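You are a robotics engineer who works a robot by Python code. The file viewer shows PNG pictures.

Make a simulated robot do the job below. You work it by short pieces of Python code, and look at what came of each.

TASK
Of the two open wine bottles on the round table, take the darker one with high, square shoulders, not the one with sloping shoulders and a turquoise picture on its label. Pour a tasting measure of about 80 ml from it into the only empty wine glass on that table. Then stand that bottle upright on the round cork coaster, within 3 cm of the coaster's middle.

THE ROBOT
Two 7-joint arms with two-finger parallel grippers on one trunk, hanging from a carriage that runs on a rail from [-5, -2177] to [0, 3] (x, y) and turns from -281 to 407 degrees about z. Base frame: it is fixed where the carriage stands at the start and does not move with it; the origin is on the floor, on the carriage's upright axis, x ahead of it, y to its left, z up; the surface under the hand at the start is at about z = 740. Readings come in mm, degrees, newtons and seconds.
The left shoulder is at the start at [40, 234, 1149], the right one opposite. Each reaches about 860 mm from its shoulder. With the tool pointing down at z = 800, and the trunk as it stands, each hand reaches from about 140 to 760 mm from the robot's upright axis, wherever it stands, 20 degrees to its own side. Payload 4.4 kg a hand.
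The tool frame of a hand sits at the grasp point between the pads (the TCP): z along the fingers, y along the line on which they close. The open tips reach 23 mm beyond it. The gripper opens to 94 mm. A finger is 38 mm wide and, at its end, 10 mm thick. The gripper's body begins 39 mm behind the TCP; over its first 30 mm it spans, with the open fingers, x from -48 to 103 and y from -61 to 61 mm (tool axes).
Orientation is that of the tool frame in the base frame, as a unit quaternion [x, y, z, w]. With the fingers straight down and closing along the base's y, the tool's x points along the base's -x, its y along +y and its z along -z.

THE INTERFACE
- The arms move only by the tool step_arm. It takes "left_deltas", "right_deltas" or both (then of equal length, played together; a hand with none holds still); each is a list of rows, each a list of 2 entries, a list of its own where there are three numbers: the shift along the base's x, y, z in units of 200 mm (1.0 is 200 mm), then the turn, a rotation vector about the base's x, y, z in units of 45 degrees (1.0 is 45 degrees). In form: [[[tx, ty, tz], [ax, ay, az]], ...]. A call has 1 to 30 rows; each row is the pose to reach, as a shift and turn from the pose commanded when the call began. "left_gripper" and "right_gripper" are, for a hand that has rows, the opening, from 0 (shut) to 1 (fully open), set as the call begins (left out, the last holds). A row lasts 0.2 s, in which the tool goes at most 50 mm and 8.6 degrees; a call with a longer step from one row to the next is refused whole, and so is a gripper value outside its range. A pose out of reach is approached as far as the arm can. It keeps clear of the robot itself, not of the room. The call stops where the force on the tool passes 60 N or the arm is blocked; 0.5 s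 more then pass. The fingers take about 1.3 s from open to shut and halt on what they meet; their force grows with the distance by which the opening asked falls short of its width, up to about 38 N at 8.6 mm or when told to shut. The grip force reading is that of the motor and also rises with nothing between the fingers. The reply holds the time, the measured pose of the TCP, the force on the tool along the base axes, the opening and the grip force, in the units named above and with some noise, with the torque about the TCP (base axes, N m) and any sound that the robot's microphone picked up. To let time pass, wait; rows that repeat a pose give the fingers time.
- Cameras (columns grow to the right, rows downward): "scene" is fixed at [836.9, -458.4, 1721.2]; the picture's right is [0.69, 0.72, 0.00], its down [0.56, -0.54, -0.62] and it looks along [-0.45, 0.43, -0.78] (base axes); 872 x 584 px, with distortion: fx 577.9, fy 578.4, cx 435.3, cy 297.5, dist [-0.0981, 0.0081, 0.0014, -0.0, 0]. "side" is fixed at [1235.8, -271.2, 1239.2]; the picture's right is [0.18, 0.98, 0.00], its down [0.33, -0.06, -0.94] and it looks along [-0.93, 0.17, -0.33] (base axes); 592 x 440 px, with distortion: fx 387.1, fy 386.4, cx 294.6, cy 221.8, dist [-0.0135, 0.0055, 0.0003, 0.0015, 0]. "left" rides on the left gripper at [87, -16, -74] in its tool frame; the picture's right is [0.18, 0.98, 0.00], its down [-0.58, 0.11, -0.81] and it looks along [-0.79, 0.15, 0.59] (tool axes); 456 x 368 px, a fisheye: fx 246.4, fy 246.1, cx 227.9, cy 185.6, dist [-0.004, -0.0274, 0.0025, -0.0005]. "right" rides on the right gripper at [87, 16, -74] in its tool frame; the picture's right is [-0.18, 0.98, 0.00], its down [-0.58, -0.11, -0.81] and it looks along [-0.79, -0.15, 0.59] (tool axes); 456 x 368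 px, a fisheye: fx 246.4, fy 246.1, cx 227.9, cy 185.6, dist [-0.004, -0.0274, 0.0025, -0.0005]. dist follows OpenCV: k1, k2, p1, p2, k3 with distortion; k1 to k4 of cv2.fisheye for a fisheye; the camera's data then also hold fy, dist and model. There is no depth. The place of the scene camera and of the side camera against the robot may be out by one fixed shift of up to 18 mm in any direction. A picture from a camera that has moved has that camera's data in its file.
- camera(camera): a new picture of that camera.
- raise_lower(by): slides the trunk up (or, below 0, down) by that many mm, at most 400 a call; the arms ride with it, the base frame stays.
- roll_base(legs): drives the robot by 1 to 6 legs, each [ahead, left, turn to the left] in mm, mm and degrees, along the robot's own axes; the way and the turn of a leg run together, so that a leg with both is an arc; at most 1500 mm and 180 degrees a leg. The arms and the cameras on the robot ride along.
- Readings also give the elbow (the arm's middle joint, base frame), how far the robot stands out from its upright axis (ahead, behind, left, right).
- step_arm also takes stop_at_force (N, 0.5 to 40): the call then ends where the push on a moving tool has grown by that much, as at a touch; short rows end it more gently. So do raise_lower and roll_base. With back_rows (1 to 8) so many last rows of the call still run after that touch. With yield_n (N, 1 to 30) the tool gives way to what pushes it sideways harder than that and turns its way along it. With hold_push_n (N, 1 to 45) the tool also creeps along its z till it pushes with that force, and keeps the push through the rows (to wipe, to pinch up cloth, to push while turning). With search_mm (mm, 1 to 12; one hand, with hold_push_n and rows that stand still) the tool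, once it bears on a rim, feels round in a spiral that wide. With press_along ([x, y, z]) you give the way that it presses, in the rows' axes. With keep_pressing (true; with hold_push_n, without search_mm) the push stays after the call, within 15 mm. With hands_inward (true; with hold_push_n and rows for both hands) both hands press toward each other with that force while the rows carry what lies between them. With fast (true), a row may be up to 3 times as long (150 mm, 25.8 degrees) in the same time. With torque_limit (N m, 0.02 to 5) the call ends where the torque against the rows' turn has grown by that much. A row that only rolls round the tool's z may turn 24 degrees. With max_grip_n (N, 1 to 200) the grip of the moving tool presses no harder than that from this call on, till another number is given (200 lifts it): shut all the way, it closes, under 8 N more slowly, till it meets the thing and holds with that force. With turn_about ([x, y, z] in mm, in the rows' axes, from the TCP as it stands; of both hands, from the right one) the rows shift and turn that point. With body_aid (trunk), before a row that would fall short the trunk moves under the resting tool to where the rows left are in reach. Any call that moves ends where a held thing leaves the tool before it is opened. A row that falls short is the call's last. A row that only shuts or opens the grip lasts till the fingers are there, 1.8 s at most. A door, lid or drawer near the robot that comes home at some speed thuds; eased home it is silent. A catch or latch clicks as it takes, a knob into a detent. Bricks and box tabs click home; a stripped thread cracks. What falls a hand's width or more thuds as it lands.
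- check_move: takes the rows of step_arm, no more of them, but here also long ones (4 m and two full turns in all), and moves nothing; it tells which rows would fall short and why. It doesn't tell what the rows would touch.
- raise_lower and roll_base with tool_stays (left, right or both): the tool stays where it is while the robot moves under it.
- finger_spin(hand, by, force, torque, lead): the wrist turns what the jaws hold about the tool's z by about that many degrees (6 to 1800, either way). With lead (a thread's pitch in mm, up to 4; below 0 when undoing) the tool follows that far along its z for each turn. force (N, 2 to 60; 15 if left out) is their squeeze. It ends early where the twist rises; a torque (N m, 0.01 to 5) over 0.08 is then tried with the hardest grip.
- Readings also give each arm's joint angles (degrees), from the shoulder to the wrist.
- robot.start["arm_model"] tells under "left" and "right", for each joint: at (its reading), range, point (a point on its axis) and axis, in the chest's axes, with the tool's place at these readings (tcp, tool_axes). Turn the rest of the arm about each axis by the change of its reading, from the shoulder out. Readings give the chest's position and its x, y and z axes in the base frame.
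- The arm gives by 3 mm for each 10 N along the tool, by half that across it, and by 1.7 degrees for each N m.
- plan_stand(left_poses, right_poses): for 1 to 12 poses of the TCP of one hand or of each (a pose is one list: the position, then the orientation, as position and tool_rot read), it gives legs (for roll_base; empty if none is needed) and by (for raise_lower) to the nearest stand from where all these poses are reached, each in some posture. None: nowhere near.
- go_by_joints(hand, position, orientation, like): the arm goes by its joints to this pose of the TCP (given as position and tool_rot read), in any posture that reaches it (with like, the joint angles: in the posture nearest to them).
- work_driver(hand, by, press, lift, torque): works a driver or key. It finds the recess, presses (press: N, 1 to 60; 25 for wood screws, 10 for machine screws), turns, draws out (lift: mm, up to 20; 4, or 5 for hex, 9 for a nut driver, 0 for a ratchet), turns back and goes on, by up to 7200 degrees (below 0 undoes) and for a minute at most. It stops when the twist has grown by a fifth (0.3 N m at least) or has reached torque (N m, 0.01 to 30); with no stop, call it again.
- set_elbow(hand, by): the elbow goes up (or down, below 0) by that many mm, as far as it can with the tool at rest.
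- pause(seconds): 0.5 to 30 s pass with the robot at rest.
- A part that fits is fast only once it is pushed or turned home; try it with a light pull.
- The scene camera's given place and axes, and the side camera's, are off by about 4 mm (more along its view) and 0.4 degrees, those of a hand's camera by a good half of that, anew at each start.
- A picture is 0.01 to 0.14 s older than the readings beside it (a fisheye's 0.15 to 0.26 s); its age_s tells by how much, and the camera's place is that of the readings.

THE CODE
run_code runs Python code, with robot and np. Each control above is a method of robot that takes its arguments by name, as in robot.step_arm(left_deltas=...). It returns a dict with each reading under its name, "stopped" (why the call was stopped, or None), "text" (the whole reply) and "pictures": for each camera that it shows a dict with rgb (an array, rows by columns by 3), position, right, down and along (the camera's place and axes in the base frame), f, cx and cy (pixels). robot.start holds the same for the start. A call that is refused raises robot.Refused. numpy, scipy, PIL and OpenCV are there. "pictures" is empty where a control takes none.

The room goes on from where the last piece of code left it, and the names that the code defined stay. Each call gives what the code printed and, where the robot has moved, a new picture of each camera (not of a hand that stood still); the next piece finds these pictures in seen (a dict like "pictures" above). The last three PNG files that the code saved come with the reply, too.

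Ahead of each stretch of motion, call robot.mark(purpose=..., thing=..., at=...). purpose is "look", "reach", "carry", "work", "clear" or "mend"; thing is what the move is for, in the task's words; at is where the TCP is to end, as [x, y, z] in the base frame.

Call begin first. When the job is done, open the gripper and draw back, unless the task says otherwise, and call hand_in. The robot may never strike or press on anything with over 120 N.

Request:
begin()

```text
The code runs in /workdir/runs/start0.
t: 0.0
left_position: [615.8, 76.4, 1296.5]
left_tool_rot: [0.0, 1.0, 0.0, -0.001]
left_force: [0.2, -0.3, 0.8]
left_wrist_torque: [0.02, 0.05, 0.03]
left_opening: 93.9
left_gripper_force: 0.1
left_joint angles: [115.5, 6.8, -82.3, 44.4, 101.2, -115.2, 41.8]
left_elbow: [380.0, 246.1, 1313.6]
right_position: [466.6, -388.8, 1282.1]
right_tool_rot: [-0.001, 1.0, 0.0, 0.0]
right_force: [0.0, 0.7, -0.2]
right_wrist_torque: [0.02, 0.02, -0.01]
right_opening: 94.2
right_gripper_force: 0.0
right_joint angles: [131.2, 57.6, -99.4, 90.0, -67.1, 115.2, -144.3]
right_elbow: [213.2, -535.8, 1295.7]
trunk travel left (down, up): [-286.0, 484.0]
robot x, y, heading: [1.8, 2.8, 0.1]
stands out: [671.0, 94.0, 324.0, 607.0]
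chest position: [0.3, -0.9, 1148.8]
chest axes: [[1.0, 0.0, 0.0], [0.0, 1.0, 0.0], [0.0, 0.0, 1.0]]
at 0 s; pictures: scene, right, left, side
```

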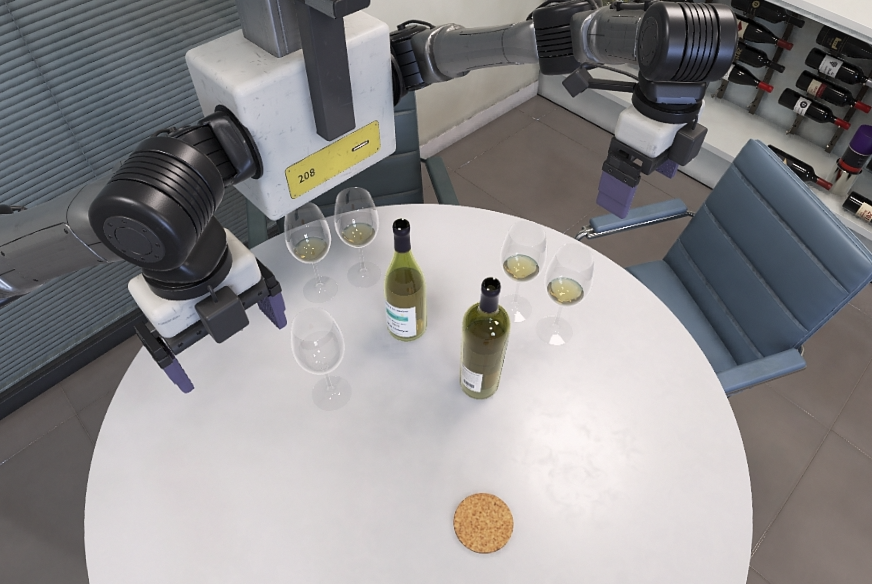

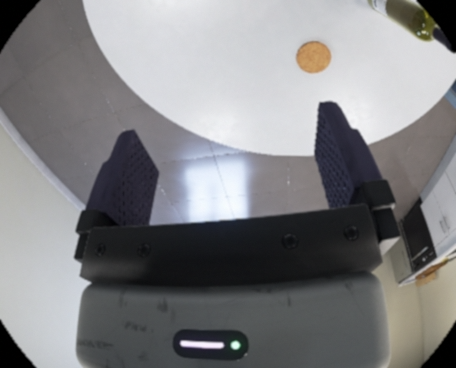

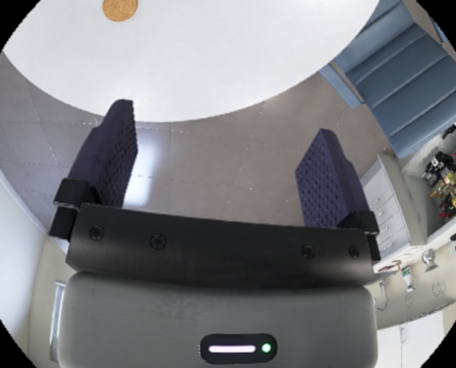

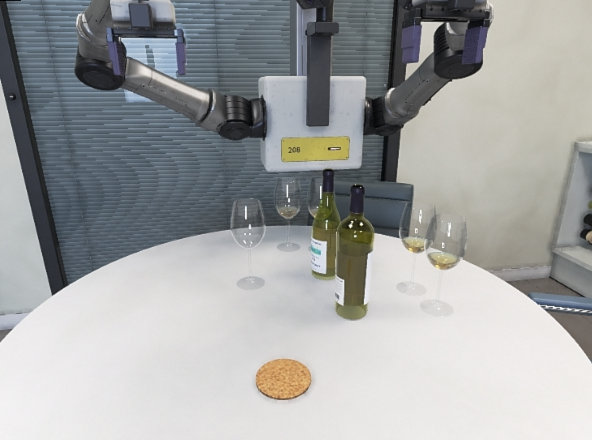

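```python
import cv2, json
from PIL import Image
S=robot.start
print(S.keys())
for k,p in S['pictures'].items():
    print(k,{a:b for a,b in p.items() if a!='rgb'})
print(S['arm_model'])
def crop(p,box,sc,name,grid=False):
    im=Image.fromarray(np.array(p['rgb'],dtype=np.uint8) if isinstance(p,dict) else p.astype(np.uint8)).crop(box)
    im=im.resize((im.width*sc,im.height*sc),Image.BICUBIC)
    im.save(name)
crop(S['pictures']['scene'],(260,170,620,430),4,'a.png')
crop(S['pictures']['side'],(210,150,490,340),5,'b.png')
```

```text
dict_keys(['stopped', 'text', 't', 'left_position', 'left_tool_rot', 'left_force', 'left_wrist_torque', 'left_opening', 'left_gripper_force', 'left_joint angles', 'left_elbow', 'right_position', 'right_tool_rot', 'right_force', 'right_wrist_torque', 'right_opening', 'right_gripper_force', 'right_joint angles', 'right_elbow', 'trunk travel left (down, up)', 'robot x, y, heading', 'stands out', 'chest position', 'chest axes', 'pictures', 'arm_model'])
scene {'position': array([ 836.9, -458.4, 1721.2]), 'right': array([0.692 , 0.7219, 0.    ]), 'down': array([ 0.5646, -0.5411, -0.6233]), 'along': array([-0.45  ,  0.4313, -0.782 ]), 'f': 577.9, 'cx': 435.3, 'cy': 297.5, 'fy': 578.4, 'dist': array([-0.0981,  0.0081,  0.0014, -0.    ,  0.    ]), 'model': 'radial', 'age_s': 0.051}
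right {'position': array([ 378.2, -372.7, 1355.1]), 'right': array([1.833e-01, 9.830e-01, 3.000e-04]), 'down': array([ 0.5811, -0.1085,  0.8065]), 'along': array([ 0.7929, -0.1477, -0.5912]), 'f': 246.4, 'cx': 227.9, 'cy': 185.6, 'fy': 246.1, 'dist': array([-0.004 , -0.0274,  0.0025, -0.0005]), 'model': 'fisheye', 'age_s': 0.236}
left {'position': array([ 528.1,   60.1, 1371. ]), 'right': array([-0.184 ,  0.9829, -0.0011]), 'down': array([0.5804, 0.1095, 0.8069]), 'along': array([ 0.7933,  0.1479, -0.5907]), 'f': 246.4, 'cx': 227.9, 'cy': 185.6, 'fy': 246.1, 'dist': array([-0.004 , -0.0274,  0.0025, -0.0005]), 'model': 'fisheye', 'age_s': 0.169}
side {'position': array([1235.8, -271.2, 1239.2]), 'right': array([0.1803, 0.9836, 0.    ]), 'down': array([ 0.3253, -0.0596, -0.9437]), 'along': array([-0.9283,  0.1701, -0.3307]), 'f': 387.1, 'cx': 294.6, 'cy': 221.8, 'fy': 386.4, 'dist': array([-0.0135,  0.0055,  0.0003,  0.0015,  0.    ]), 'model': 'radial', 'age_s': 0.02}
{'left': {'at': [115.49, 6.79, -82.3, 44.38, 101.23, -115.17, 41.84], 'range': [[-66.0, 170.0], [-23.0, 147.0], [-147.0, 147.0], [2.0, 144.0], [-164.0, 164.0], [-115.0, 115.0], [-172.0, 172.0]], 'point': [[40.0, 161.4, 0.0], [40.0, 234.3, 0.0], [140.7, 247.6, 48.0], [377.2, 247.9, 165.4], [465.9, 209.5, 215.2], [615.2, 75.9, 309.4], [615.2, 75.9, 254.4]], 'axis': [[0.0, -1.0, 0.0], [-0.4304, 0.0, 0.9027], [-0.8963, -0.1182, -0.4273], [0.4408, -0.133, -0.8877], [-0.6743, 0.6037, -0.4253], [-0.667, -0.745, -0.0001], [-0.0001, -0.0001, 1.0]], 'slides': [False, False, False, False, False, False, False], 'tcp': [615.2, 75.9, 147.4], 'tool_axes': [[-1.0, 0.0, -0.0001], [0.0, 1.0, 0.0001], [0.0001, 0.0001, -1.0]]}, 'right': {'at': [131.16, 57.63, -99.41, 90.04, -67.11, 115.16, -144.28], 'range': [[-66.0, 170.0], [-23.0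, 147.0], [-147.0, 147.0], [2.0, 144.0], [-164.0, 164.0], [-115.0, 115.0], [-172.0, 172.0]], 'point': [[40.0, -161.4, 0.0], [40.0, -234.4, 0.0], [85.3, -329.2, 39.6], [213.9, -534.1, 145.3], [303.1, -505.4, 200.6], [465.7, -388.4, 294.7], [465.7, -388.4, 239.7]], 'axis': [[0.0, -1.0, 0.0], [0.6582, 0.0, -0.7528], [0.4031, -0.8446, 0.3524], [-0.5454, 0.0875, 0.8336], [0.7346, 0.5288, 0.4251], [-0.584, 0.8118, -0.0006], [0.0003, -0.0006, -1.0]], 'slides': [False, False, False, False, False, False, False], 'tcp': [465.7, -388.5, 132.7], 'tool_axes': [[-1.0, -0.0002, -0.0003], [-0.0002, 1.0, -0.0006], [0.0003, -0.0006, -1.0]]}}
at 0 s; pictures: a.png, b.png
```

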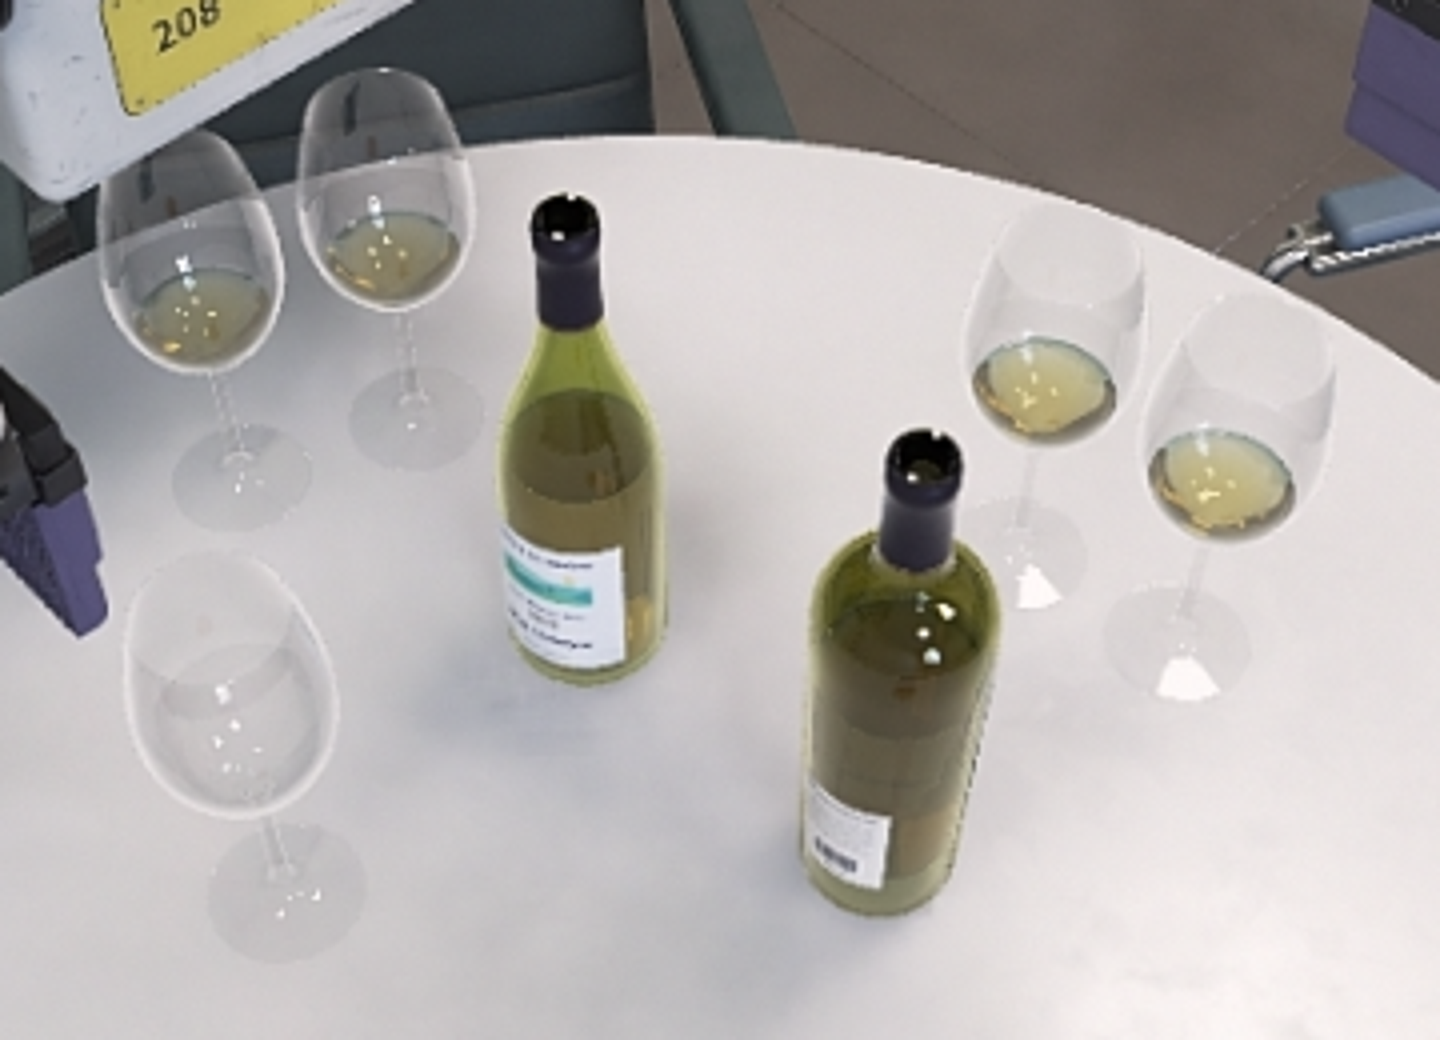

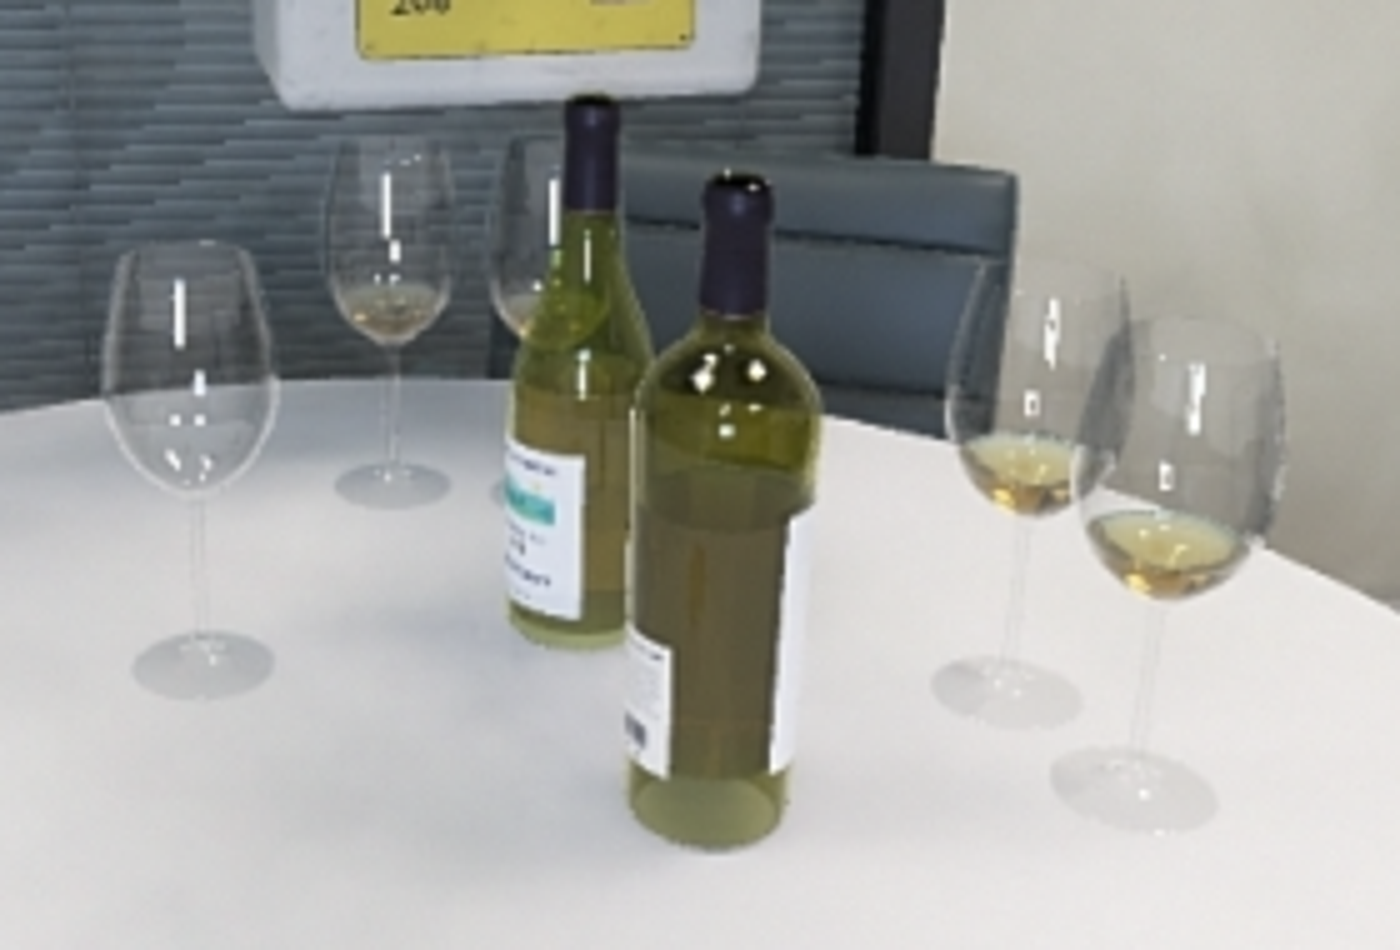

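```python
from scipy.spatial.transform import Rotation as Rot
from scipy.optimize import least_squares
def KD(p): return np.array([[p['f'],0,p['cx']],[0,p['fy'],p['cy']],[0,0,1.]]),np.array(p['dist'],float)
def RC(p): return np.array([p['right'],p['down'],p['along']],float)
def ray(p,uv):
    K,D=KD(p); a=np.array(uv,float).reshape(-1,1,2)
    if p['model']=='fisheye': n=cv2.fisheye.undistortPoints(a,K,D)
    else: n=cv2.undistortPointsIter(a,K,D,None,None,(3,100,1e-9))
    n=n.reshape(-1,2); d=np.c_[n,np.ones(len(n))]@RC(p); d/=np.linalg.norm(d,axis=1)[:,None]
    return d if len(d)>1 else d[0]
def proj(p,X):
    K,D=KD(p); X=np.array(X,float).reshape(-1,3); c=(X-p['position'])@RC(p).T
    if p['model']=='fisheye':
        r=np.hypot(c[:,0],c[:,1]); th=np.arctan2(r,c[:,2]); td=th*(1+D[0]*th**2+D[1]*th**4+D[2]*th**6+D[3]*th**8)
        u=np.c_[K[0,0]*td*c[:,0]/r+K[0,2],K[1,1]*td*c[:,1]/r+K[1,2]]
    else: u=cv2.projectPoints(c.reshape(-1,1,3),np.zeros(3),np.zeros(3),K,D)[0].reshape(-1,2)
    return u if len(u)>1 else u[0]
def onz(p,uv,z):
    d=ray(p,uv); return p['position']+d*((z-p['position'][2])/d[...,2])[...,None] if d.ndim>1 else p['position']+d*(z-p['position'][2])/d[2]
def tri(*pairs):
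    A=np.zeros((3,3));b=np.zeros(3)
    for p,uv in pairs:
        d=ray(p,uv);M=np.eye(3)-np.outer(d,d);A+=M;b+=M@p['position']
    X=np.linalg.solve(A,b)
    return X,[round(float(np.linalg.norm(np.cross(X-p['position'],ray(p,uv)))),1) for p,uv in pairs]
def avg(cam,n=8):
    ps=[robot.camera(camera=cam)['pictures'][cam] for i in range(n)]
    p=dict(ps[-1]); p['rgbf']=np.mean([q['rgb'].astype(float) for q in ps],0); p['rgb']=p['rgbf'].round().astype(np.uint8); return p
sc0=avg('scene');sd0=avg('side');l0=avg('left',4);r0=avg('right',4)
A=lambda x,y:(260+(x+.5)/4-.5,170+(y+.5)/4-.5)
B=lambda x,y:(210+(x+.5)/5-.5,150+(y+.5)/5-.5)
print('mouth',tri((sc0,A(925,457)),(sd0,B(738,183))))
print('mouth2',tri((sc0,A(566,217)),(sd0,B(593,101))))
print('foot E',tri((sc0,A(287,892)),(sd0,B(203,666))))
print('foot1',tri((sc0,A(242,478)),(sd0,B(392,485))))
print('foot3',tri((sc0,A(1016,553)),(sd0,B(1007,692))))
print('foot4',tri((sc0,A(1178,642)),(sd0,B(1134,789))))
print('coaster',tri((sc0,(483.5,522.5)),(sd0,(283.5,378))), tri((l0,(120.5,5)),(r0,(313.5,56.5))))
crop(sc0,(275,295,375,420),9,'a.png')
crop(sd0,(215,185,290,300),9,'b.png')
crop(r0,(280,0,456,90),8,'c.png')
```

```text
mouth (array([ 485.57654893,   -2.19513653, 1041.84147815]), [1.3, 1.3])
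mouth2 (array([ 288.1077375 ,  -11.23997483, 1036.87886547]), [1.2, 1.2])
foot E (array([ 302.31299501, -222.75841749,  739.82399811]), [1.3, 1.3])
foot1 (array([ 80.54056132, -83.151925  , 742.1215026 ]), [1.8, 1.8])
foot3 (array([409.38695439, 186.57501804, 741.01503215]), [2.4, 2.4])
foot4 (array([506.74331042, 204.00883758, 740.23853763]), [2.2, 2.2])
coaster (array([ 675.77543678, -190.68127037,  740.67826091]), [1.6, 1.6]) (array([ 670.32037442, -191.3807483 ,  734.91292788]), [0.5, 0.5])
at 0 s; pictures: a.png, b.png, c.png
```

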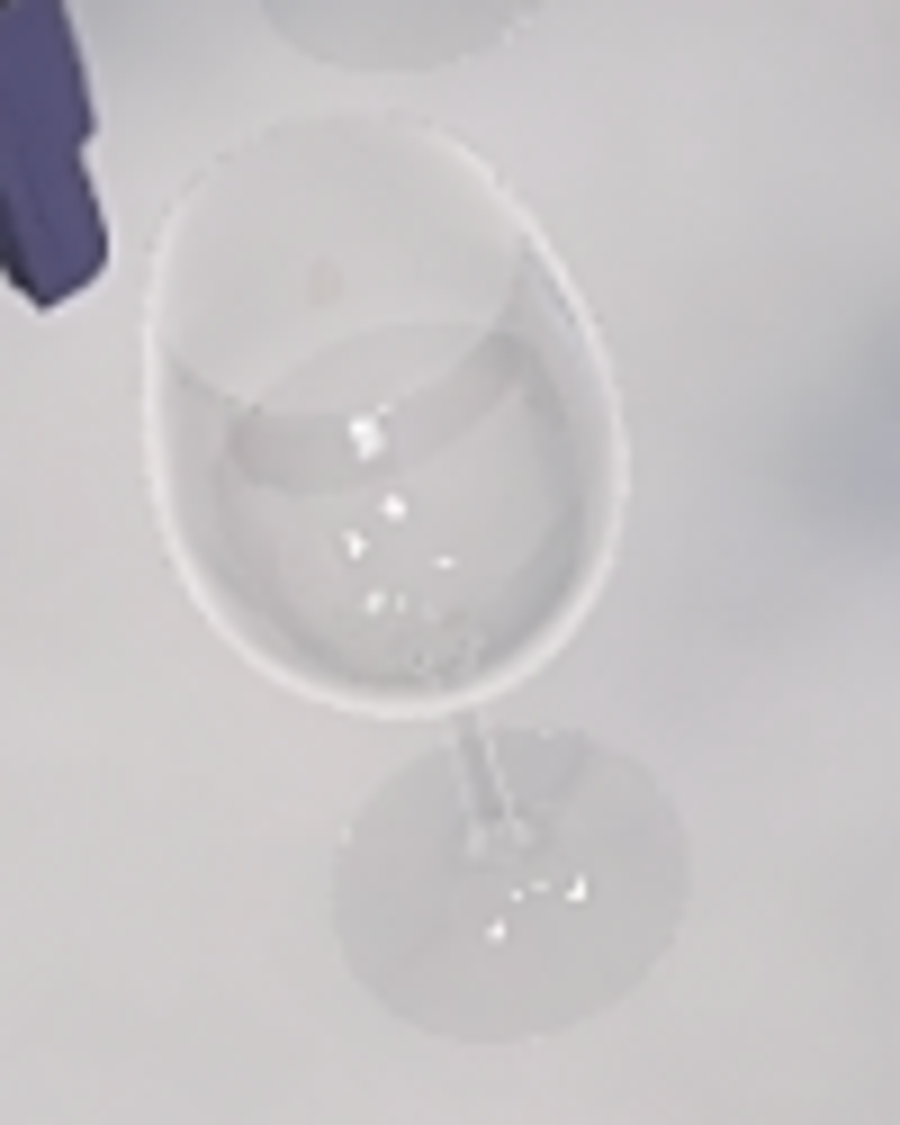

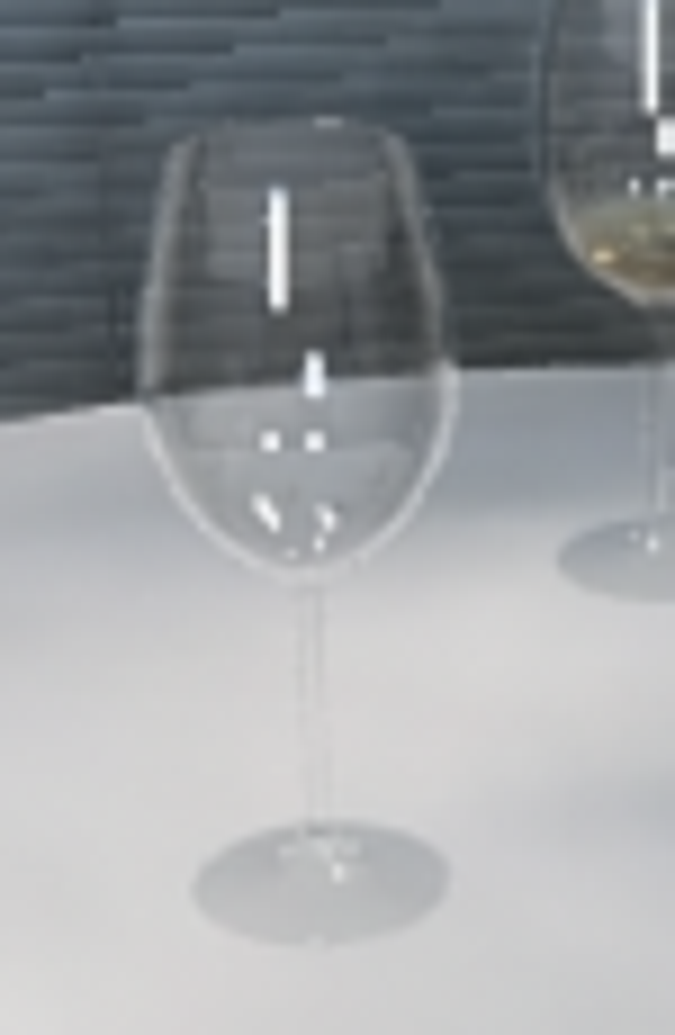

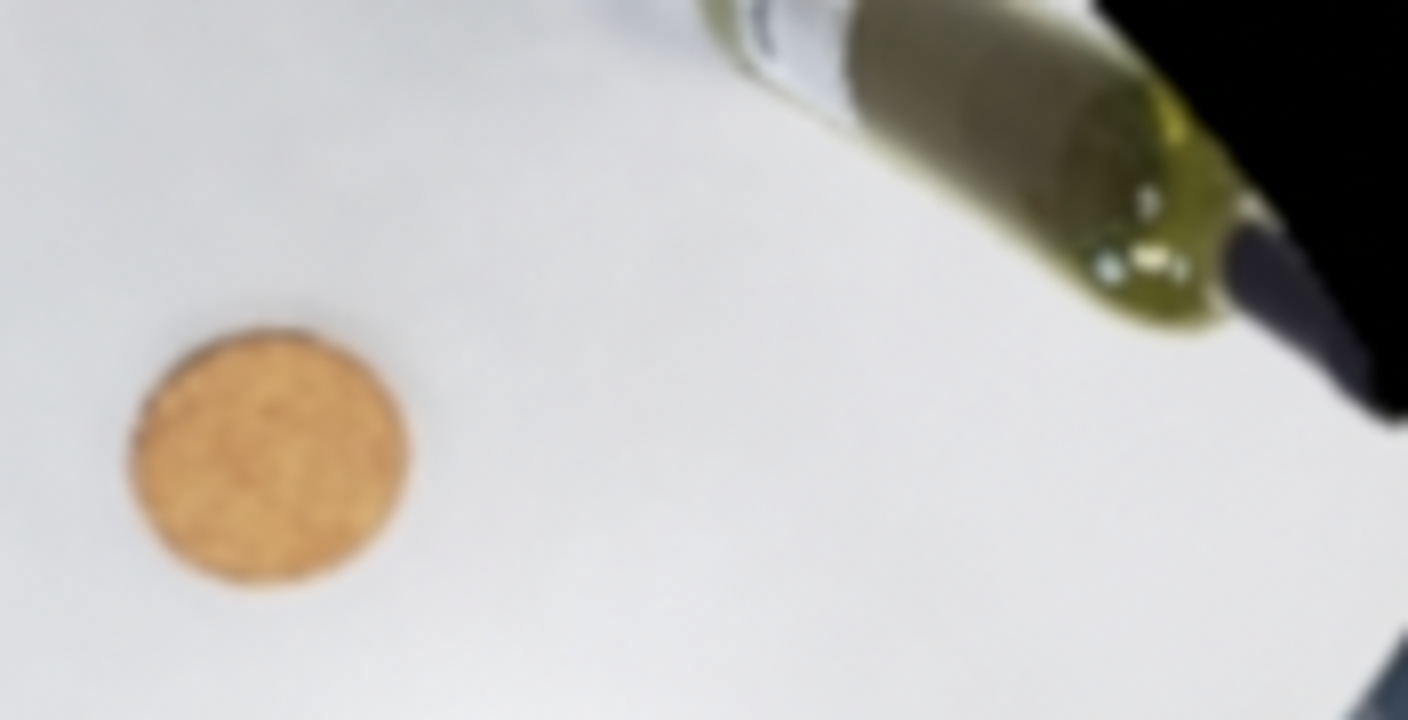

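```python
from PIL import ImageDraw
def over(p,box,sc,name,pts=(),lines=(),gain=None):
    a=p['rgb']
    if gain is not None:
        f=p.get('rgbf',a.astype(float)); a=np.clip((f-gain[0])*255/(gain[1]-gain[0]),0,255).astype(np.uint8)
    im=Image.fromarray(a).crop(box); im=im.resize((im.width*sc,im.height*sc),Image.BICUBIC); d=ImageDraw.Draw(im)
    T=lambda u:((np.atleast_2d(u)-box[:2]+.5)*sc-.5)
    for X in pts:
        for u in T(proj(p,X)): d.ellipse([u[0]-2,u[1]-2,u[0]+2,u[1]+2],fill=(255,0,0))
    for L in lines:
        d.line([tuple(u) for u in T(proj(p,L))],fill=(255,0,0),width=1)
    if name: im.save(name)
    return im
def hcat(ims,name):
    W=sum(i.width for i in ims);H=max(i.height for i in ims);o=Image.new('RGB',(W,H));x=0
    for i in ims:o.paste(i,(x,0));x+=i.width
    o.save(name)
def circ(c,r,n=48):
    t=np.linspace(0,2*np.pi,n+1);return np.array(c)+np.c_[r*np.cos(t),r*np.sin(t),0*t]
def tips(pos,q,op=94):
    R=Rot.from_quat(q).as_matrix();L=[]
    for s in(1,-1):
        L.append(np.array(pos)+np.array([[-8,s*op/2,23],[8,s*op/2,23],[8,s*(op/2+10),23],[-8,s*(op/2+10),23],[-8,s*op/2,23]])@R.T)
    return L
TL=tips(S['left_position'],S['left_tool_rot']);TR=tips(S['right_position'],S['right_tool_rot'])
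hcat([over(sc0,(125,260,305,410),5,None,lines=TR),over(sc0,(580,110,710,240),5,None,lines=TL)],'a.png')
hcat([over(sd0,(95,15,200,90),7,None,lines=TR),over(sd0,(390,0,500,80),7,None,lines=TL)],'b.png')
```

```text
at 0 s; pictures: a.png, b.png
```

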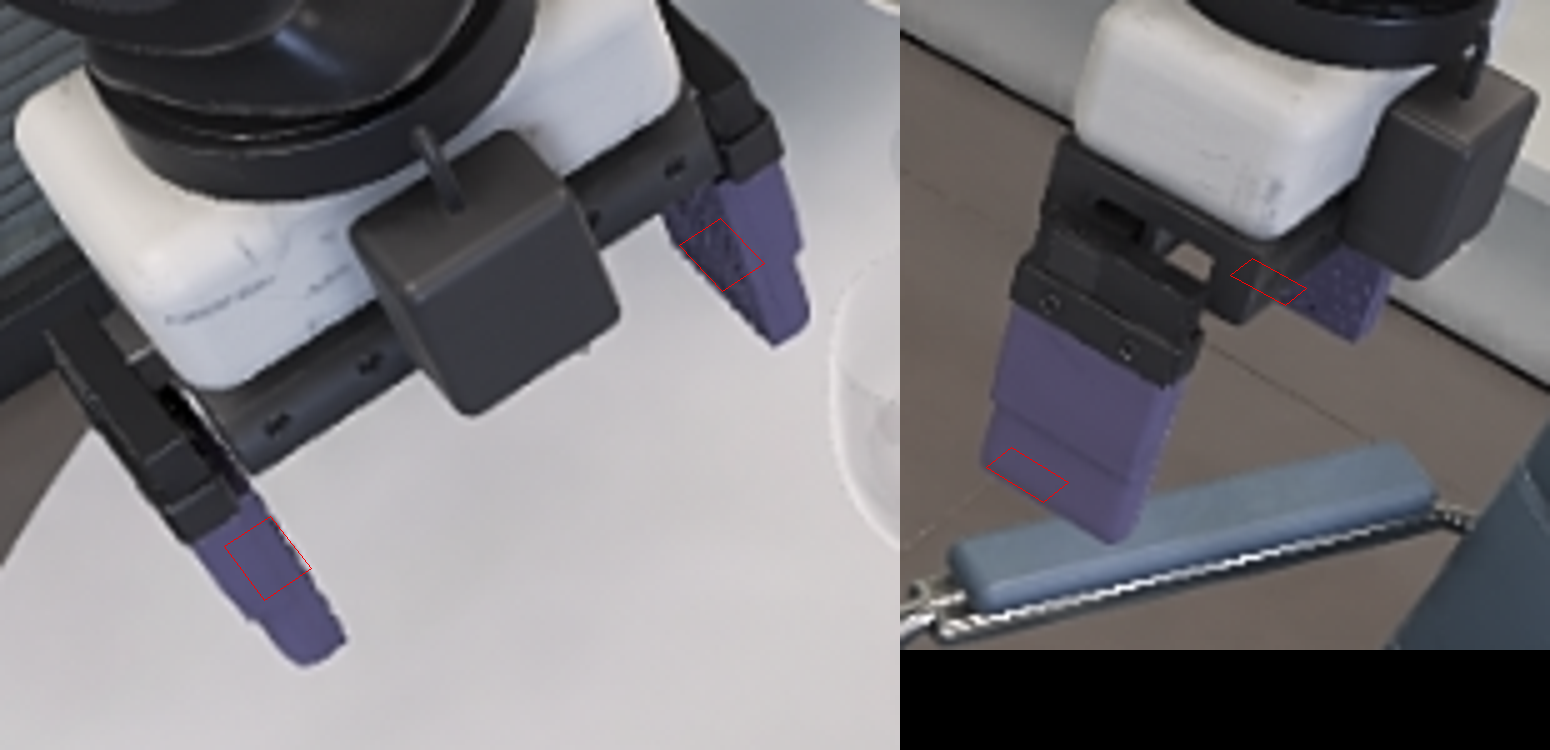

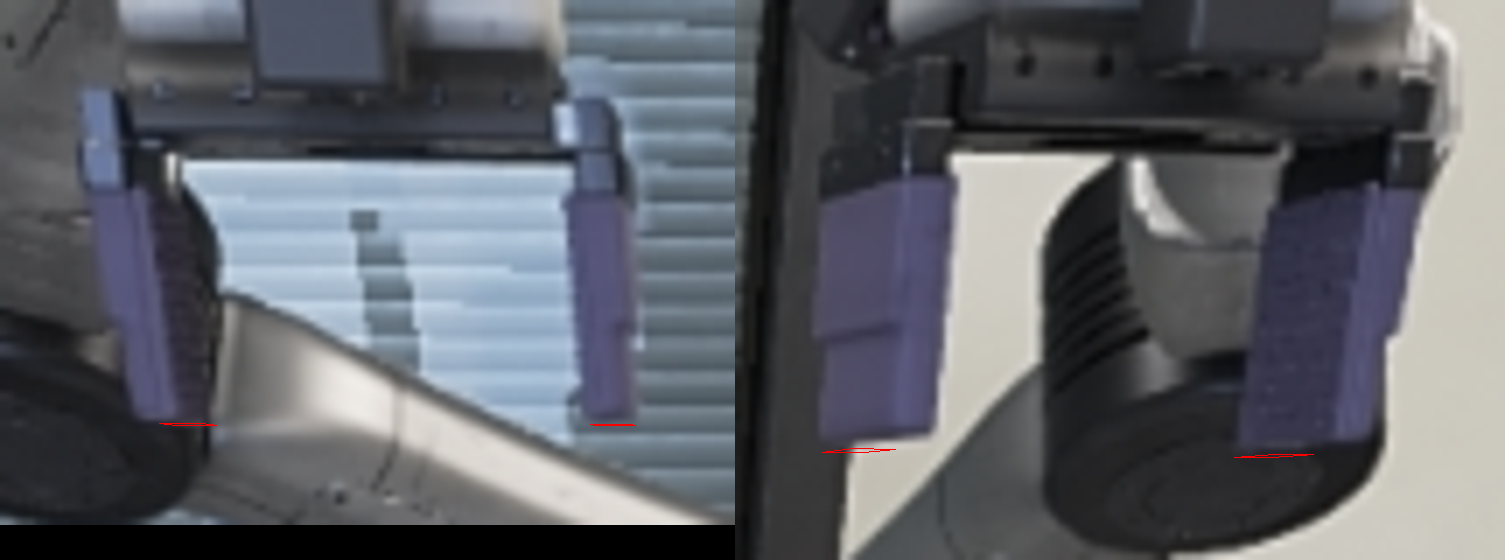

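```python
def U(box,sc,x,y,x0=0): return (box[0]+(x-x0+.5)/sc-.5,box[1]+(y+.5)/sc-.5)
b1=(125,260);b2=(580,110);b3=(95,15);b4=(390,0)
# front (+x base) tip corners
c=[('R -y finger outer',U(b1,5,305,668),U(b3,7,137,420),np.array(S['right_position'])+[19,-57,-23]),
('R -y finger inner',U(b1,5,348,640),U(b3,7,178,420),np.array(S['right_position'])+[19,-47,-23]),
('R +y finger inner',U(b1,5,774,348),U(b3,7,583,420),np.array(S['right_position'])+[19,47,-23]),
('R +y finger outer',U(b1,5,811,324),U(b3,7,630,420),np.array(S['right_position'])+[19,57,-23]),
('L -y finger outer',U(b2,5,1116,547,900),U(b4,7,890,438,735),np.array(S['left_position'])+[19,-57,-23]),
('L -y finger inner',U(b2,5,1140,528,900),U(b4,7,934,438,735),np.array(S['left_position'])+[19,-47,-23]),
('L +y finger inner',U(b2,5,1354,344,900),U(b4,7,1330,442,735),np.array(S['left_position'])+[19,47,-23]),
('L +y finger outer',U(b2,5,1374,328,900),U(b4,7,1370,442,735),np.array(S['left_position'])+[19,57,-23])]
for n,a,b,X in c:
    P,e=tri((sc0,a),(sd0,b));print(n,(P-X).round(1),e)
def tips(pos,q,op=94,w=19):
    R=Rot.from_quat(q).as_matrix();L=[]
    for s in(1,-1):
        L.append(np.array(pos)+np.array([[-w,s*op/2,23],[w,s*op/2,23],[w,s*(op/2+10),23],[-w,s*(op/2+10),23],[-w,s*op/2,23]])@R.T)
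    return L
P,e=tri((sc0,U(b2,5,978,466,900)),(sd0,U(b4,7,820,442,735)));print('L back corner',P-(np.array(S['left_position'])+[-19,-57,-23]),e)
```

```text
R -y finger outer [ 7.6 -1.2  0.3] [0.3, 0.3]
R -y finger inner [ 7.8 -2.   0.3] [0.5, 0.5]
R +y finger inner [ 7.9 -0.2  0.4] [0.3, 0.3]
R +y finger outer [ 7.6 -0.1  0. ] [1.5, 1.5]
L -y finger outer [ 9.5 -1.4  1.2] [0.2, 0.2]
L -y finger inner [ 9.7 -1.6  1.1] [0.2, 0.2]
L +y finger inner [ 9.1 -0.4  1.1] [0.7, 0.7]
L +y finger outer [ 9.4 -0.8  1. ] [0.9, 0.9]
L back corner [10.16549776 -1.3960105   1.63358664] [1.0, 1.0]
at 0 s; pictures: none, as the robot has not moved
```

```python
def coaster_c(p,box):
    a=p['rgbf'][box[1]:box[3],box[0]:box[2]]; w=np.clip((a[...,0]-a[...,2]-10)/50,0,1)
    yy,xx=np.mgrid[box[1]:box[3],box[0]:box[2]]; return np.array([(w*xx).sum(),(w*yy).sum()])/w.sum()
cs=coaster_c(sc0,(440,480,530,565));cd=coaster_c(sd0,(245,350,320,410));cr=coaster_c(r0,(290,35,340,80));print(cs,cd,cr)
def adj(p,x):
    q=dict(p);R=Rot.from_rotvec(np.radians(x[3:])).as_matrix()
    q['position']=p['position']+x[:3]
    for k in('right','down','along'):q[k]=R@p[k]
    return q
free=[(A(925,457),B(738,183),None),(A(566,217),B(593,101),None),(U((275,295),9,511,886),U((215,185),9,321,883),741.5),(A(242,478),B(392,485),741.5),(A(1016,553),B(1007,692),741.5),(A(1178,642),B(1134,789),741.5),(cs,cd,None)]
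def res(x):
    sh=x[12:15];a=adj(sc0,np.r_[x[:3]+sh,x[3:6]]);b=adj(sd0,np.r_[x[6:9]+sh,x[9:12]])
    r=[x[:3]/3,x[3:6]/.3,x[6:9]/3,x[9:12]/.3,sh/10,[x[15]/3]]
    for n,u,v,X in c: r+=[(proj(a,X)-u)/1.5,(proj(b,X)-v)/1.0]
    P=x[16:].reshape(-1,3)
    for (u,v,z),X in zip(free,P):
        r+=[(proj(a,X)-u)/.5,(proj(b,X)-v)/.4]
        if z:r.append([(X[2]-z-x[15])/1.])
    r+=[(proj(r0,P[-1])-cr)/1.2,(proj(l0,P[-1])-(120.5,5))/1.5,[(P[-1][2]-744-x[15])/1.5]]
    return np.concatenate(r)
x0=np.r_[np.zeros(16),np.concatenate([tri((sc0,u),(sd0,v))[0] for u,v,z in free])]
o=least_squares(res,x0);x=o.x;print(x[:16].round(2),o.cost);print(x[16:].reshape(-1,3).round(1))
CAL={'scene':np.r_[x[:3]+x[12:15],x[3:6]],'side':np.r_[x[6:9]+x[12:15],x[9:12]]}
sc=adj(sc0,CAL['scene']);sd=adj(sd0,CAL['side'])
PP=x[16:].reshape(-1,3)
hcat([over(sc,(450,268,520,408),8,None,gain=(0,220)),over(sd,(325,178,385,324),8,None,gain=(0,220))],'a.png')
```

```text
[483.05950392 522.52212222] [283.02984583 378.4557054 ] [313.35546775  56.95910212]
[-0.58 -0.05 -0.83  0.07 -0.14  0.01 -0.26  0.14  0.84 -0.17 -0.14  0.07
 -9.29  1.07  0.16 -1.41] 4.829996921565392
[[ 477.5   -1.9 1041.1]
 [ 280.3  -11.1 1035.7]
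 [ 296.7 -223.   740.3]
 [  73.4  -83.1  740.3]
 [ 401.8  186.5  740.1]
 [ 499.3  203.8  740. ]
 [ 668.6 -191.2  741.4]]
at 0 s; pictures: a.png
```

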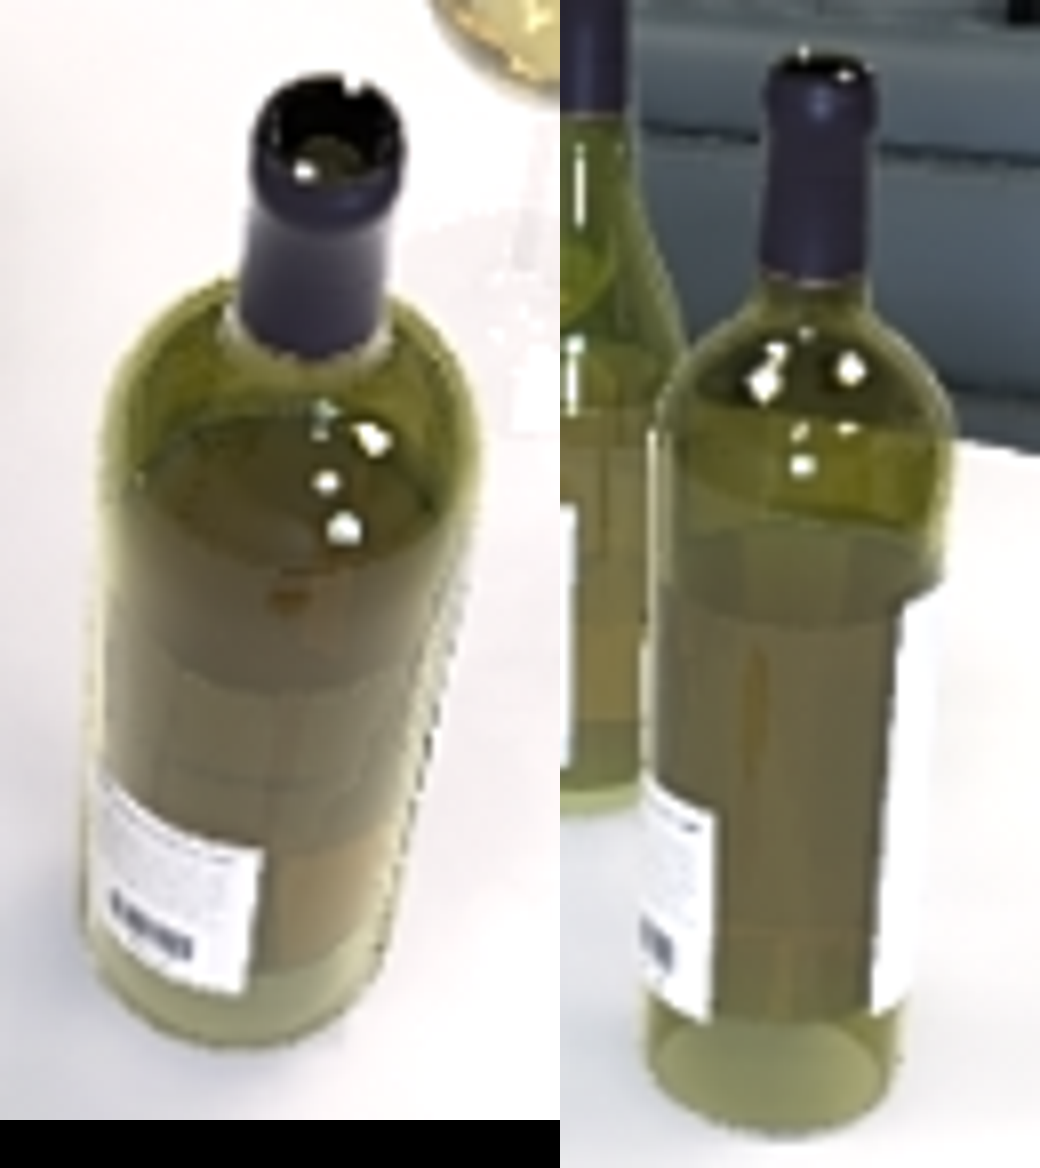

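```python
ZT=739.
Bc=np.array([477.5,-1.9]);Gc=np.array([296.7,-223.])
def rz(p,uv,c):
    d=ray(p,uv);o=p['position'];t=((c-o[:2])@d[:2])/(d[:2]@d[:2]);X=o+t*d
    return round(float(np.cross(d[:2]/np.linalg.norm(d[:2]),X[:2]-c)),1),round(float(X[2]-ZT),1)
for x_,y_ in [(765,100),(880,100),(767,150),(870,150),(760,270),(870,270),(750,305),(880,315),(690,350),(925,360),(660,400),(953,410),(648,460),(957,470),(645,600),(945,600),(641,1060),(903,1070),(822,68),(795,525),(795,628),(775,1025),(775,1138)]:
    print((x_,y_),rz(sd,U((325,178),8,x_,y_,560),Bc))
print('glass')
for x_,y_ in [(172,145),(405,140),(150,240),(432,240),(137,350),(458,380),(145,420),(452,440),(175,495),(425,505),(230,560),(380,560),(290,588),(330,586),(290,118)]:
    print((x_,y_),rz(sd,U((215,185),9,x_,y_),Gc))
LB=[circ([*Bc,ZT+h],r) for h,r in[(2,36),(25,35),(173,35),(205,38),(250,15),(302,13)]]
hcat([over(sc,(450,268,520,408),8,None,lines=LB,gain=(0,220)),over(sd,(325,178,385,324),8,None,lines=LB,gain=(0,220))],'a.png')
LG=[circ([*Gc,ZT+h],r) for h,r in[(1.5,40),(232,33)]]
hcat([over(sc,(280,298,360,416),10,None,lines=LG,gain=(165,235)),over(sd,(220,190,280,296),10,None,lines=LG)],'b.png')
```

```text
(765, 100) (14.0, 293.4)
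(880, 100) (-15.6, 294.6)
(767, 150) (12.9, 279.8)
(870, 150) (-13.8, 281.0)
(760, 270) (13.2, 246.5)
(870, 270) (-15.6, 248.0)
(750, 305) (15.5, 236.6)
(880, 315) (-18.9, 235.6)
(690, 350) (30.9, 223.2)
(925, 360) (-31.4, 223.8)
(660, 400) (38.5, 208.6)
(953, 410) (-39.6, 210.3)
(648, 460) (41.2, 191.0)
(957, 470) (-41.8, 193.3)
(645, 600) (40.6, 149.2)
(945, 600) (-41.1, 154.9)
(641, 1060) (37.0, 1.3)
(903, 1070) (-38.6, 5.7)
(822, 68) (-0.3, 302.5)
(795, 525) (0.5, 173.5)
(795, 628) (-1.0, 142.7)
(775, 1025) (-1.3, 15.9)
(775, 1138) (-3.1, -22.4)
glass
(172, 145) (31.5, 232.5)
(405, 140) (-32.4, 231.3)
(150, 240) (39.0, 205.6)
(432, 240) (-38.9, 202.1)
(137, 350) (44.4, 173.6)
(458, 380) (-45.0, 160.2)
(145, 420) (43.3, 152.6)
(452, 440) (-42.8, 142.0)
(175, 495) (36.2, 129.2)
(425, 505) (-34.5, 122.1)
(230, 560) (21.8, 107.9)
(380, 560) (-21.1, 105.4)
(290, 588) (5.1, 97.9)
(330, 586) (-6.4, 97.9)
(290, 118) (-1.0, 238.6)
at 0 s; pictures: a.png, b.png
```

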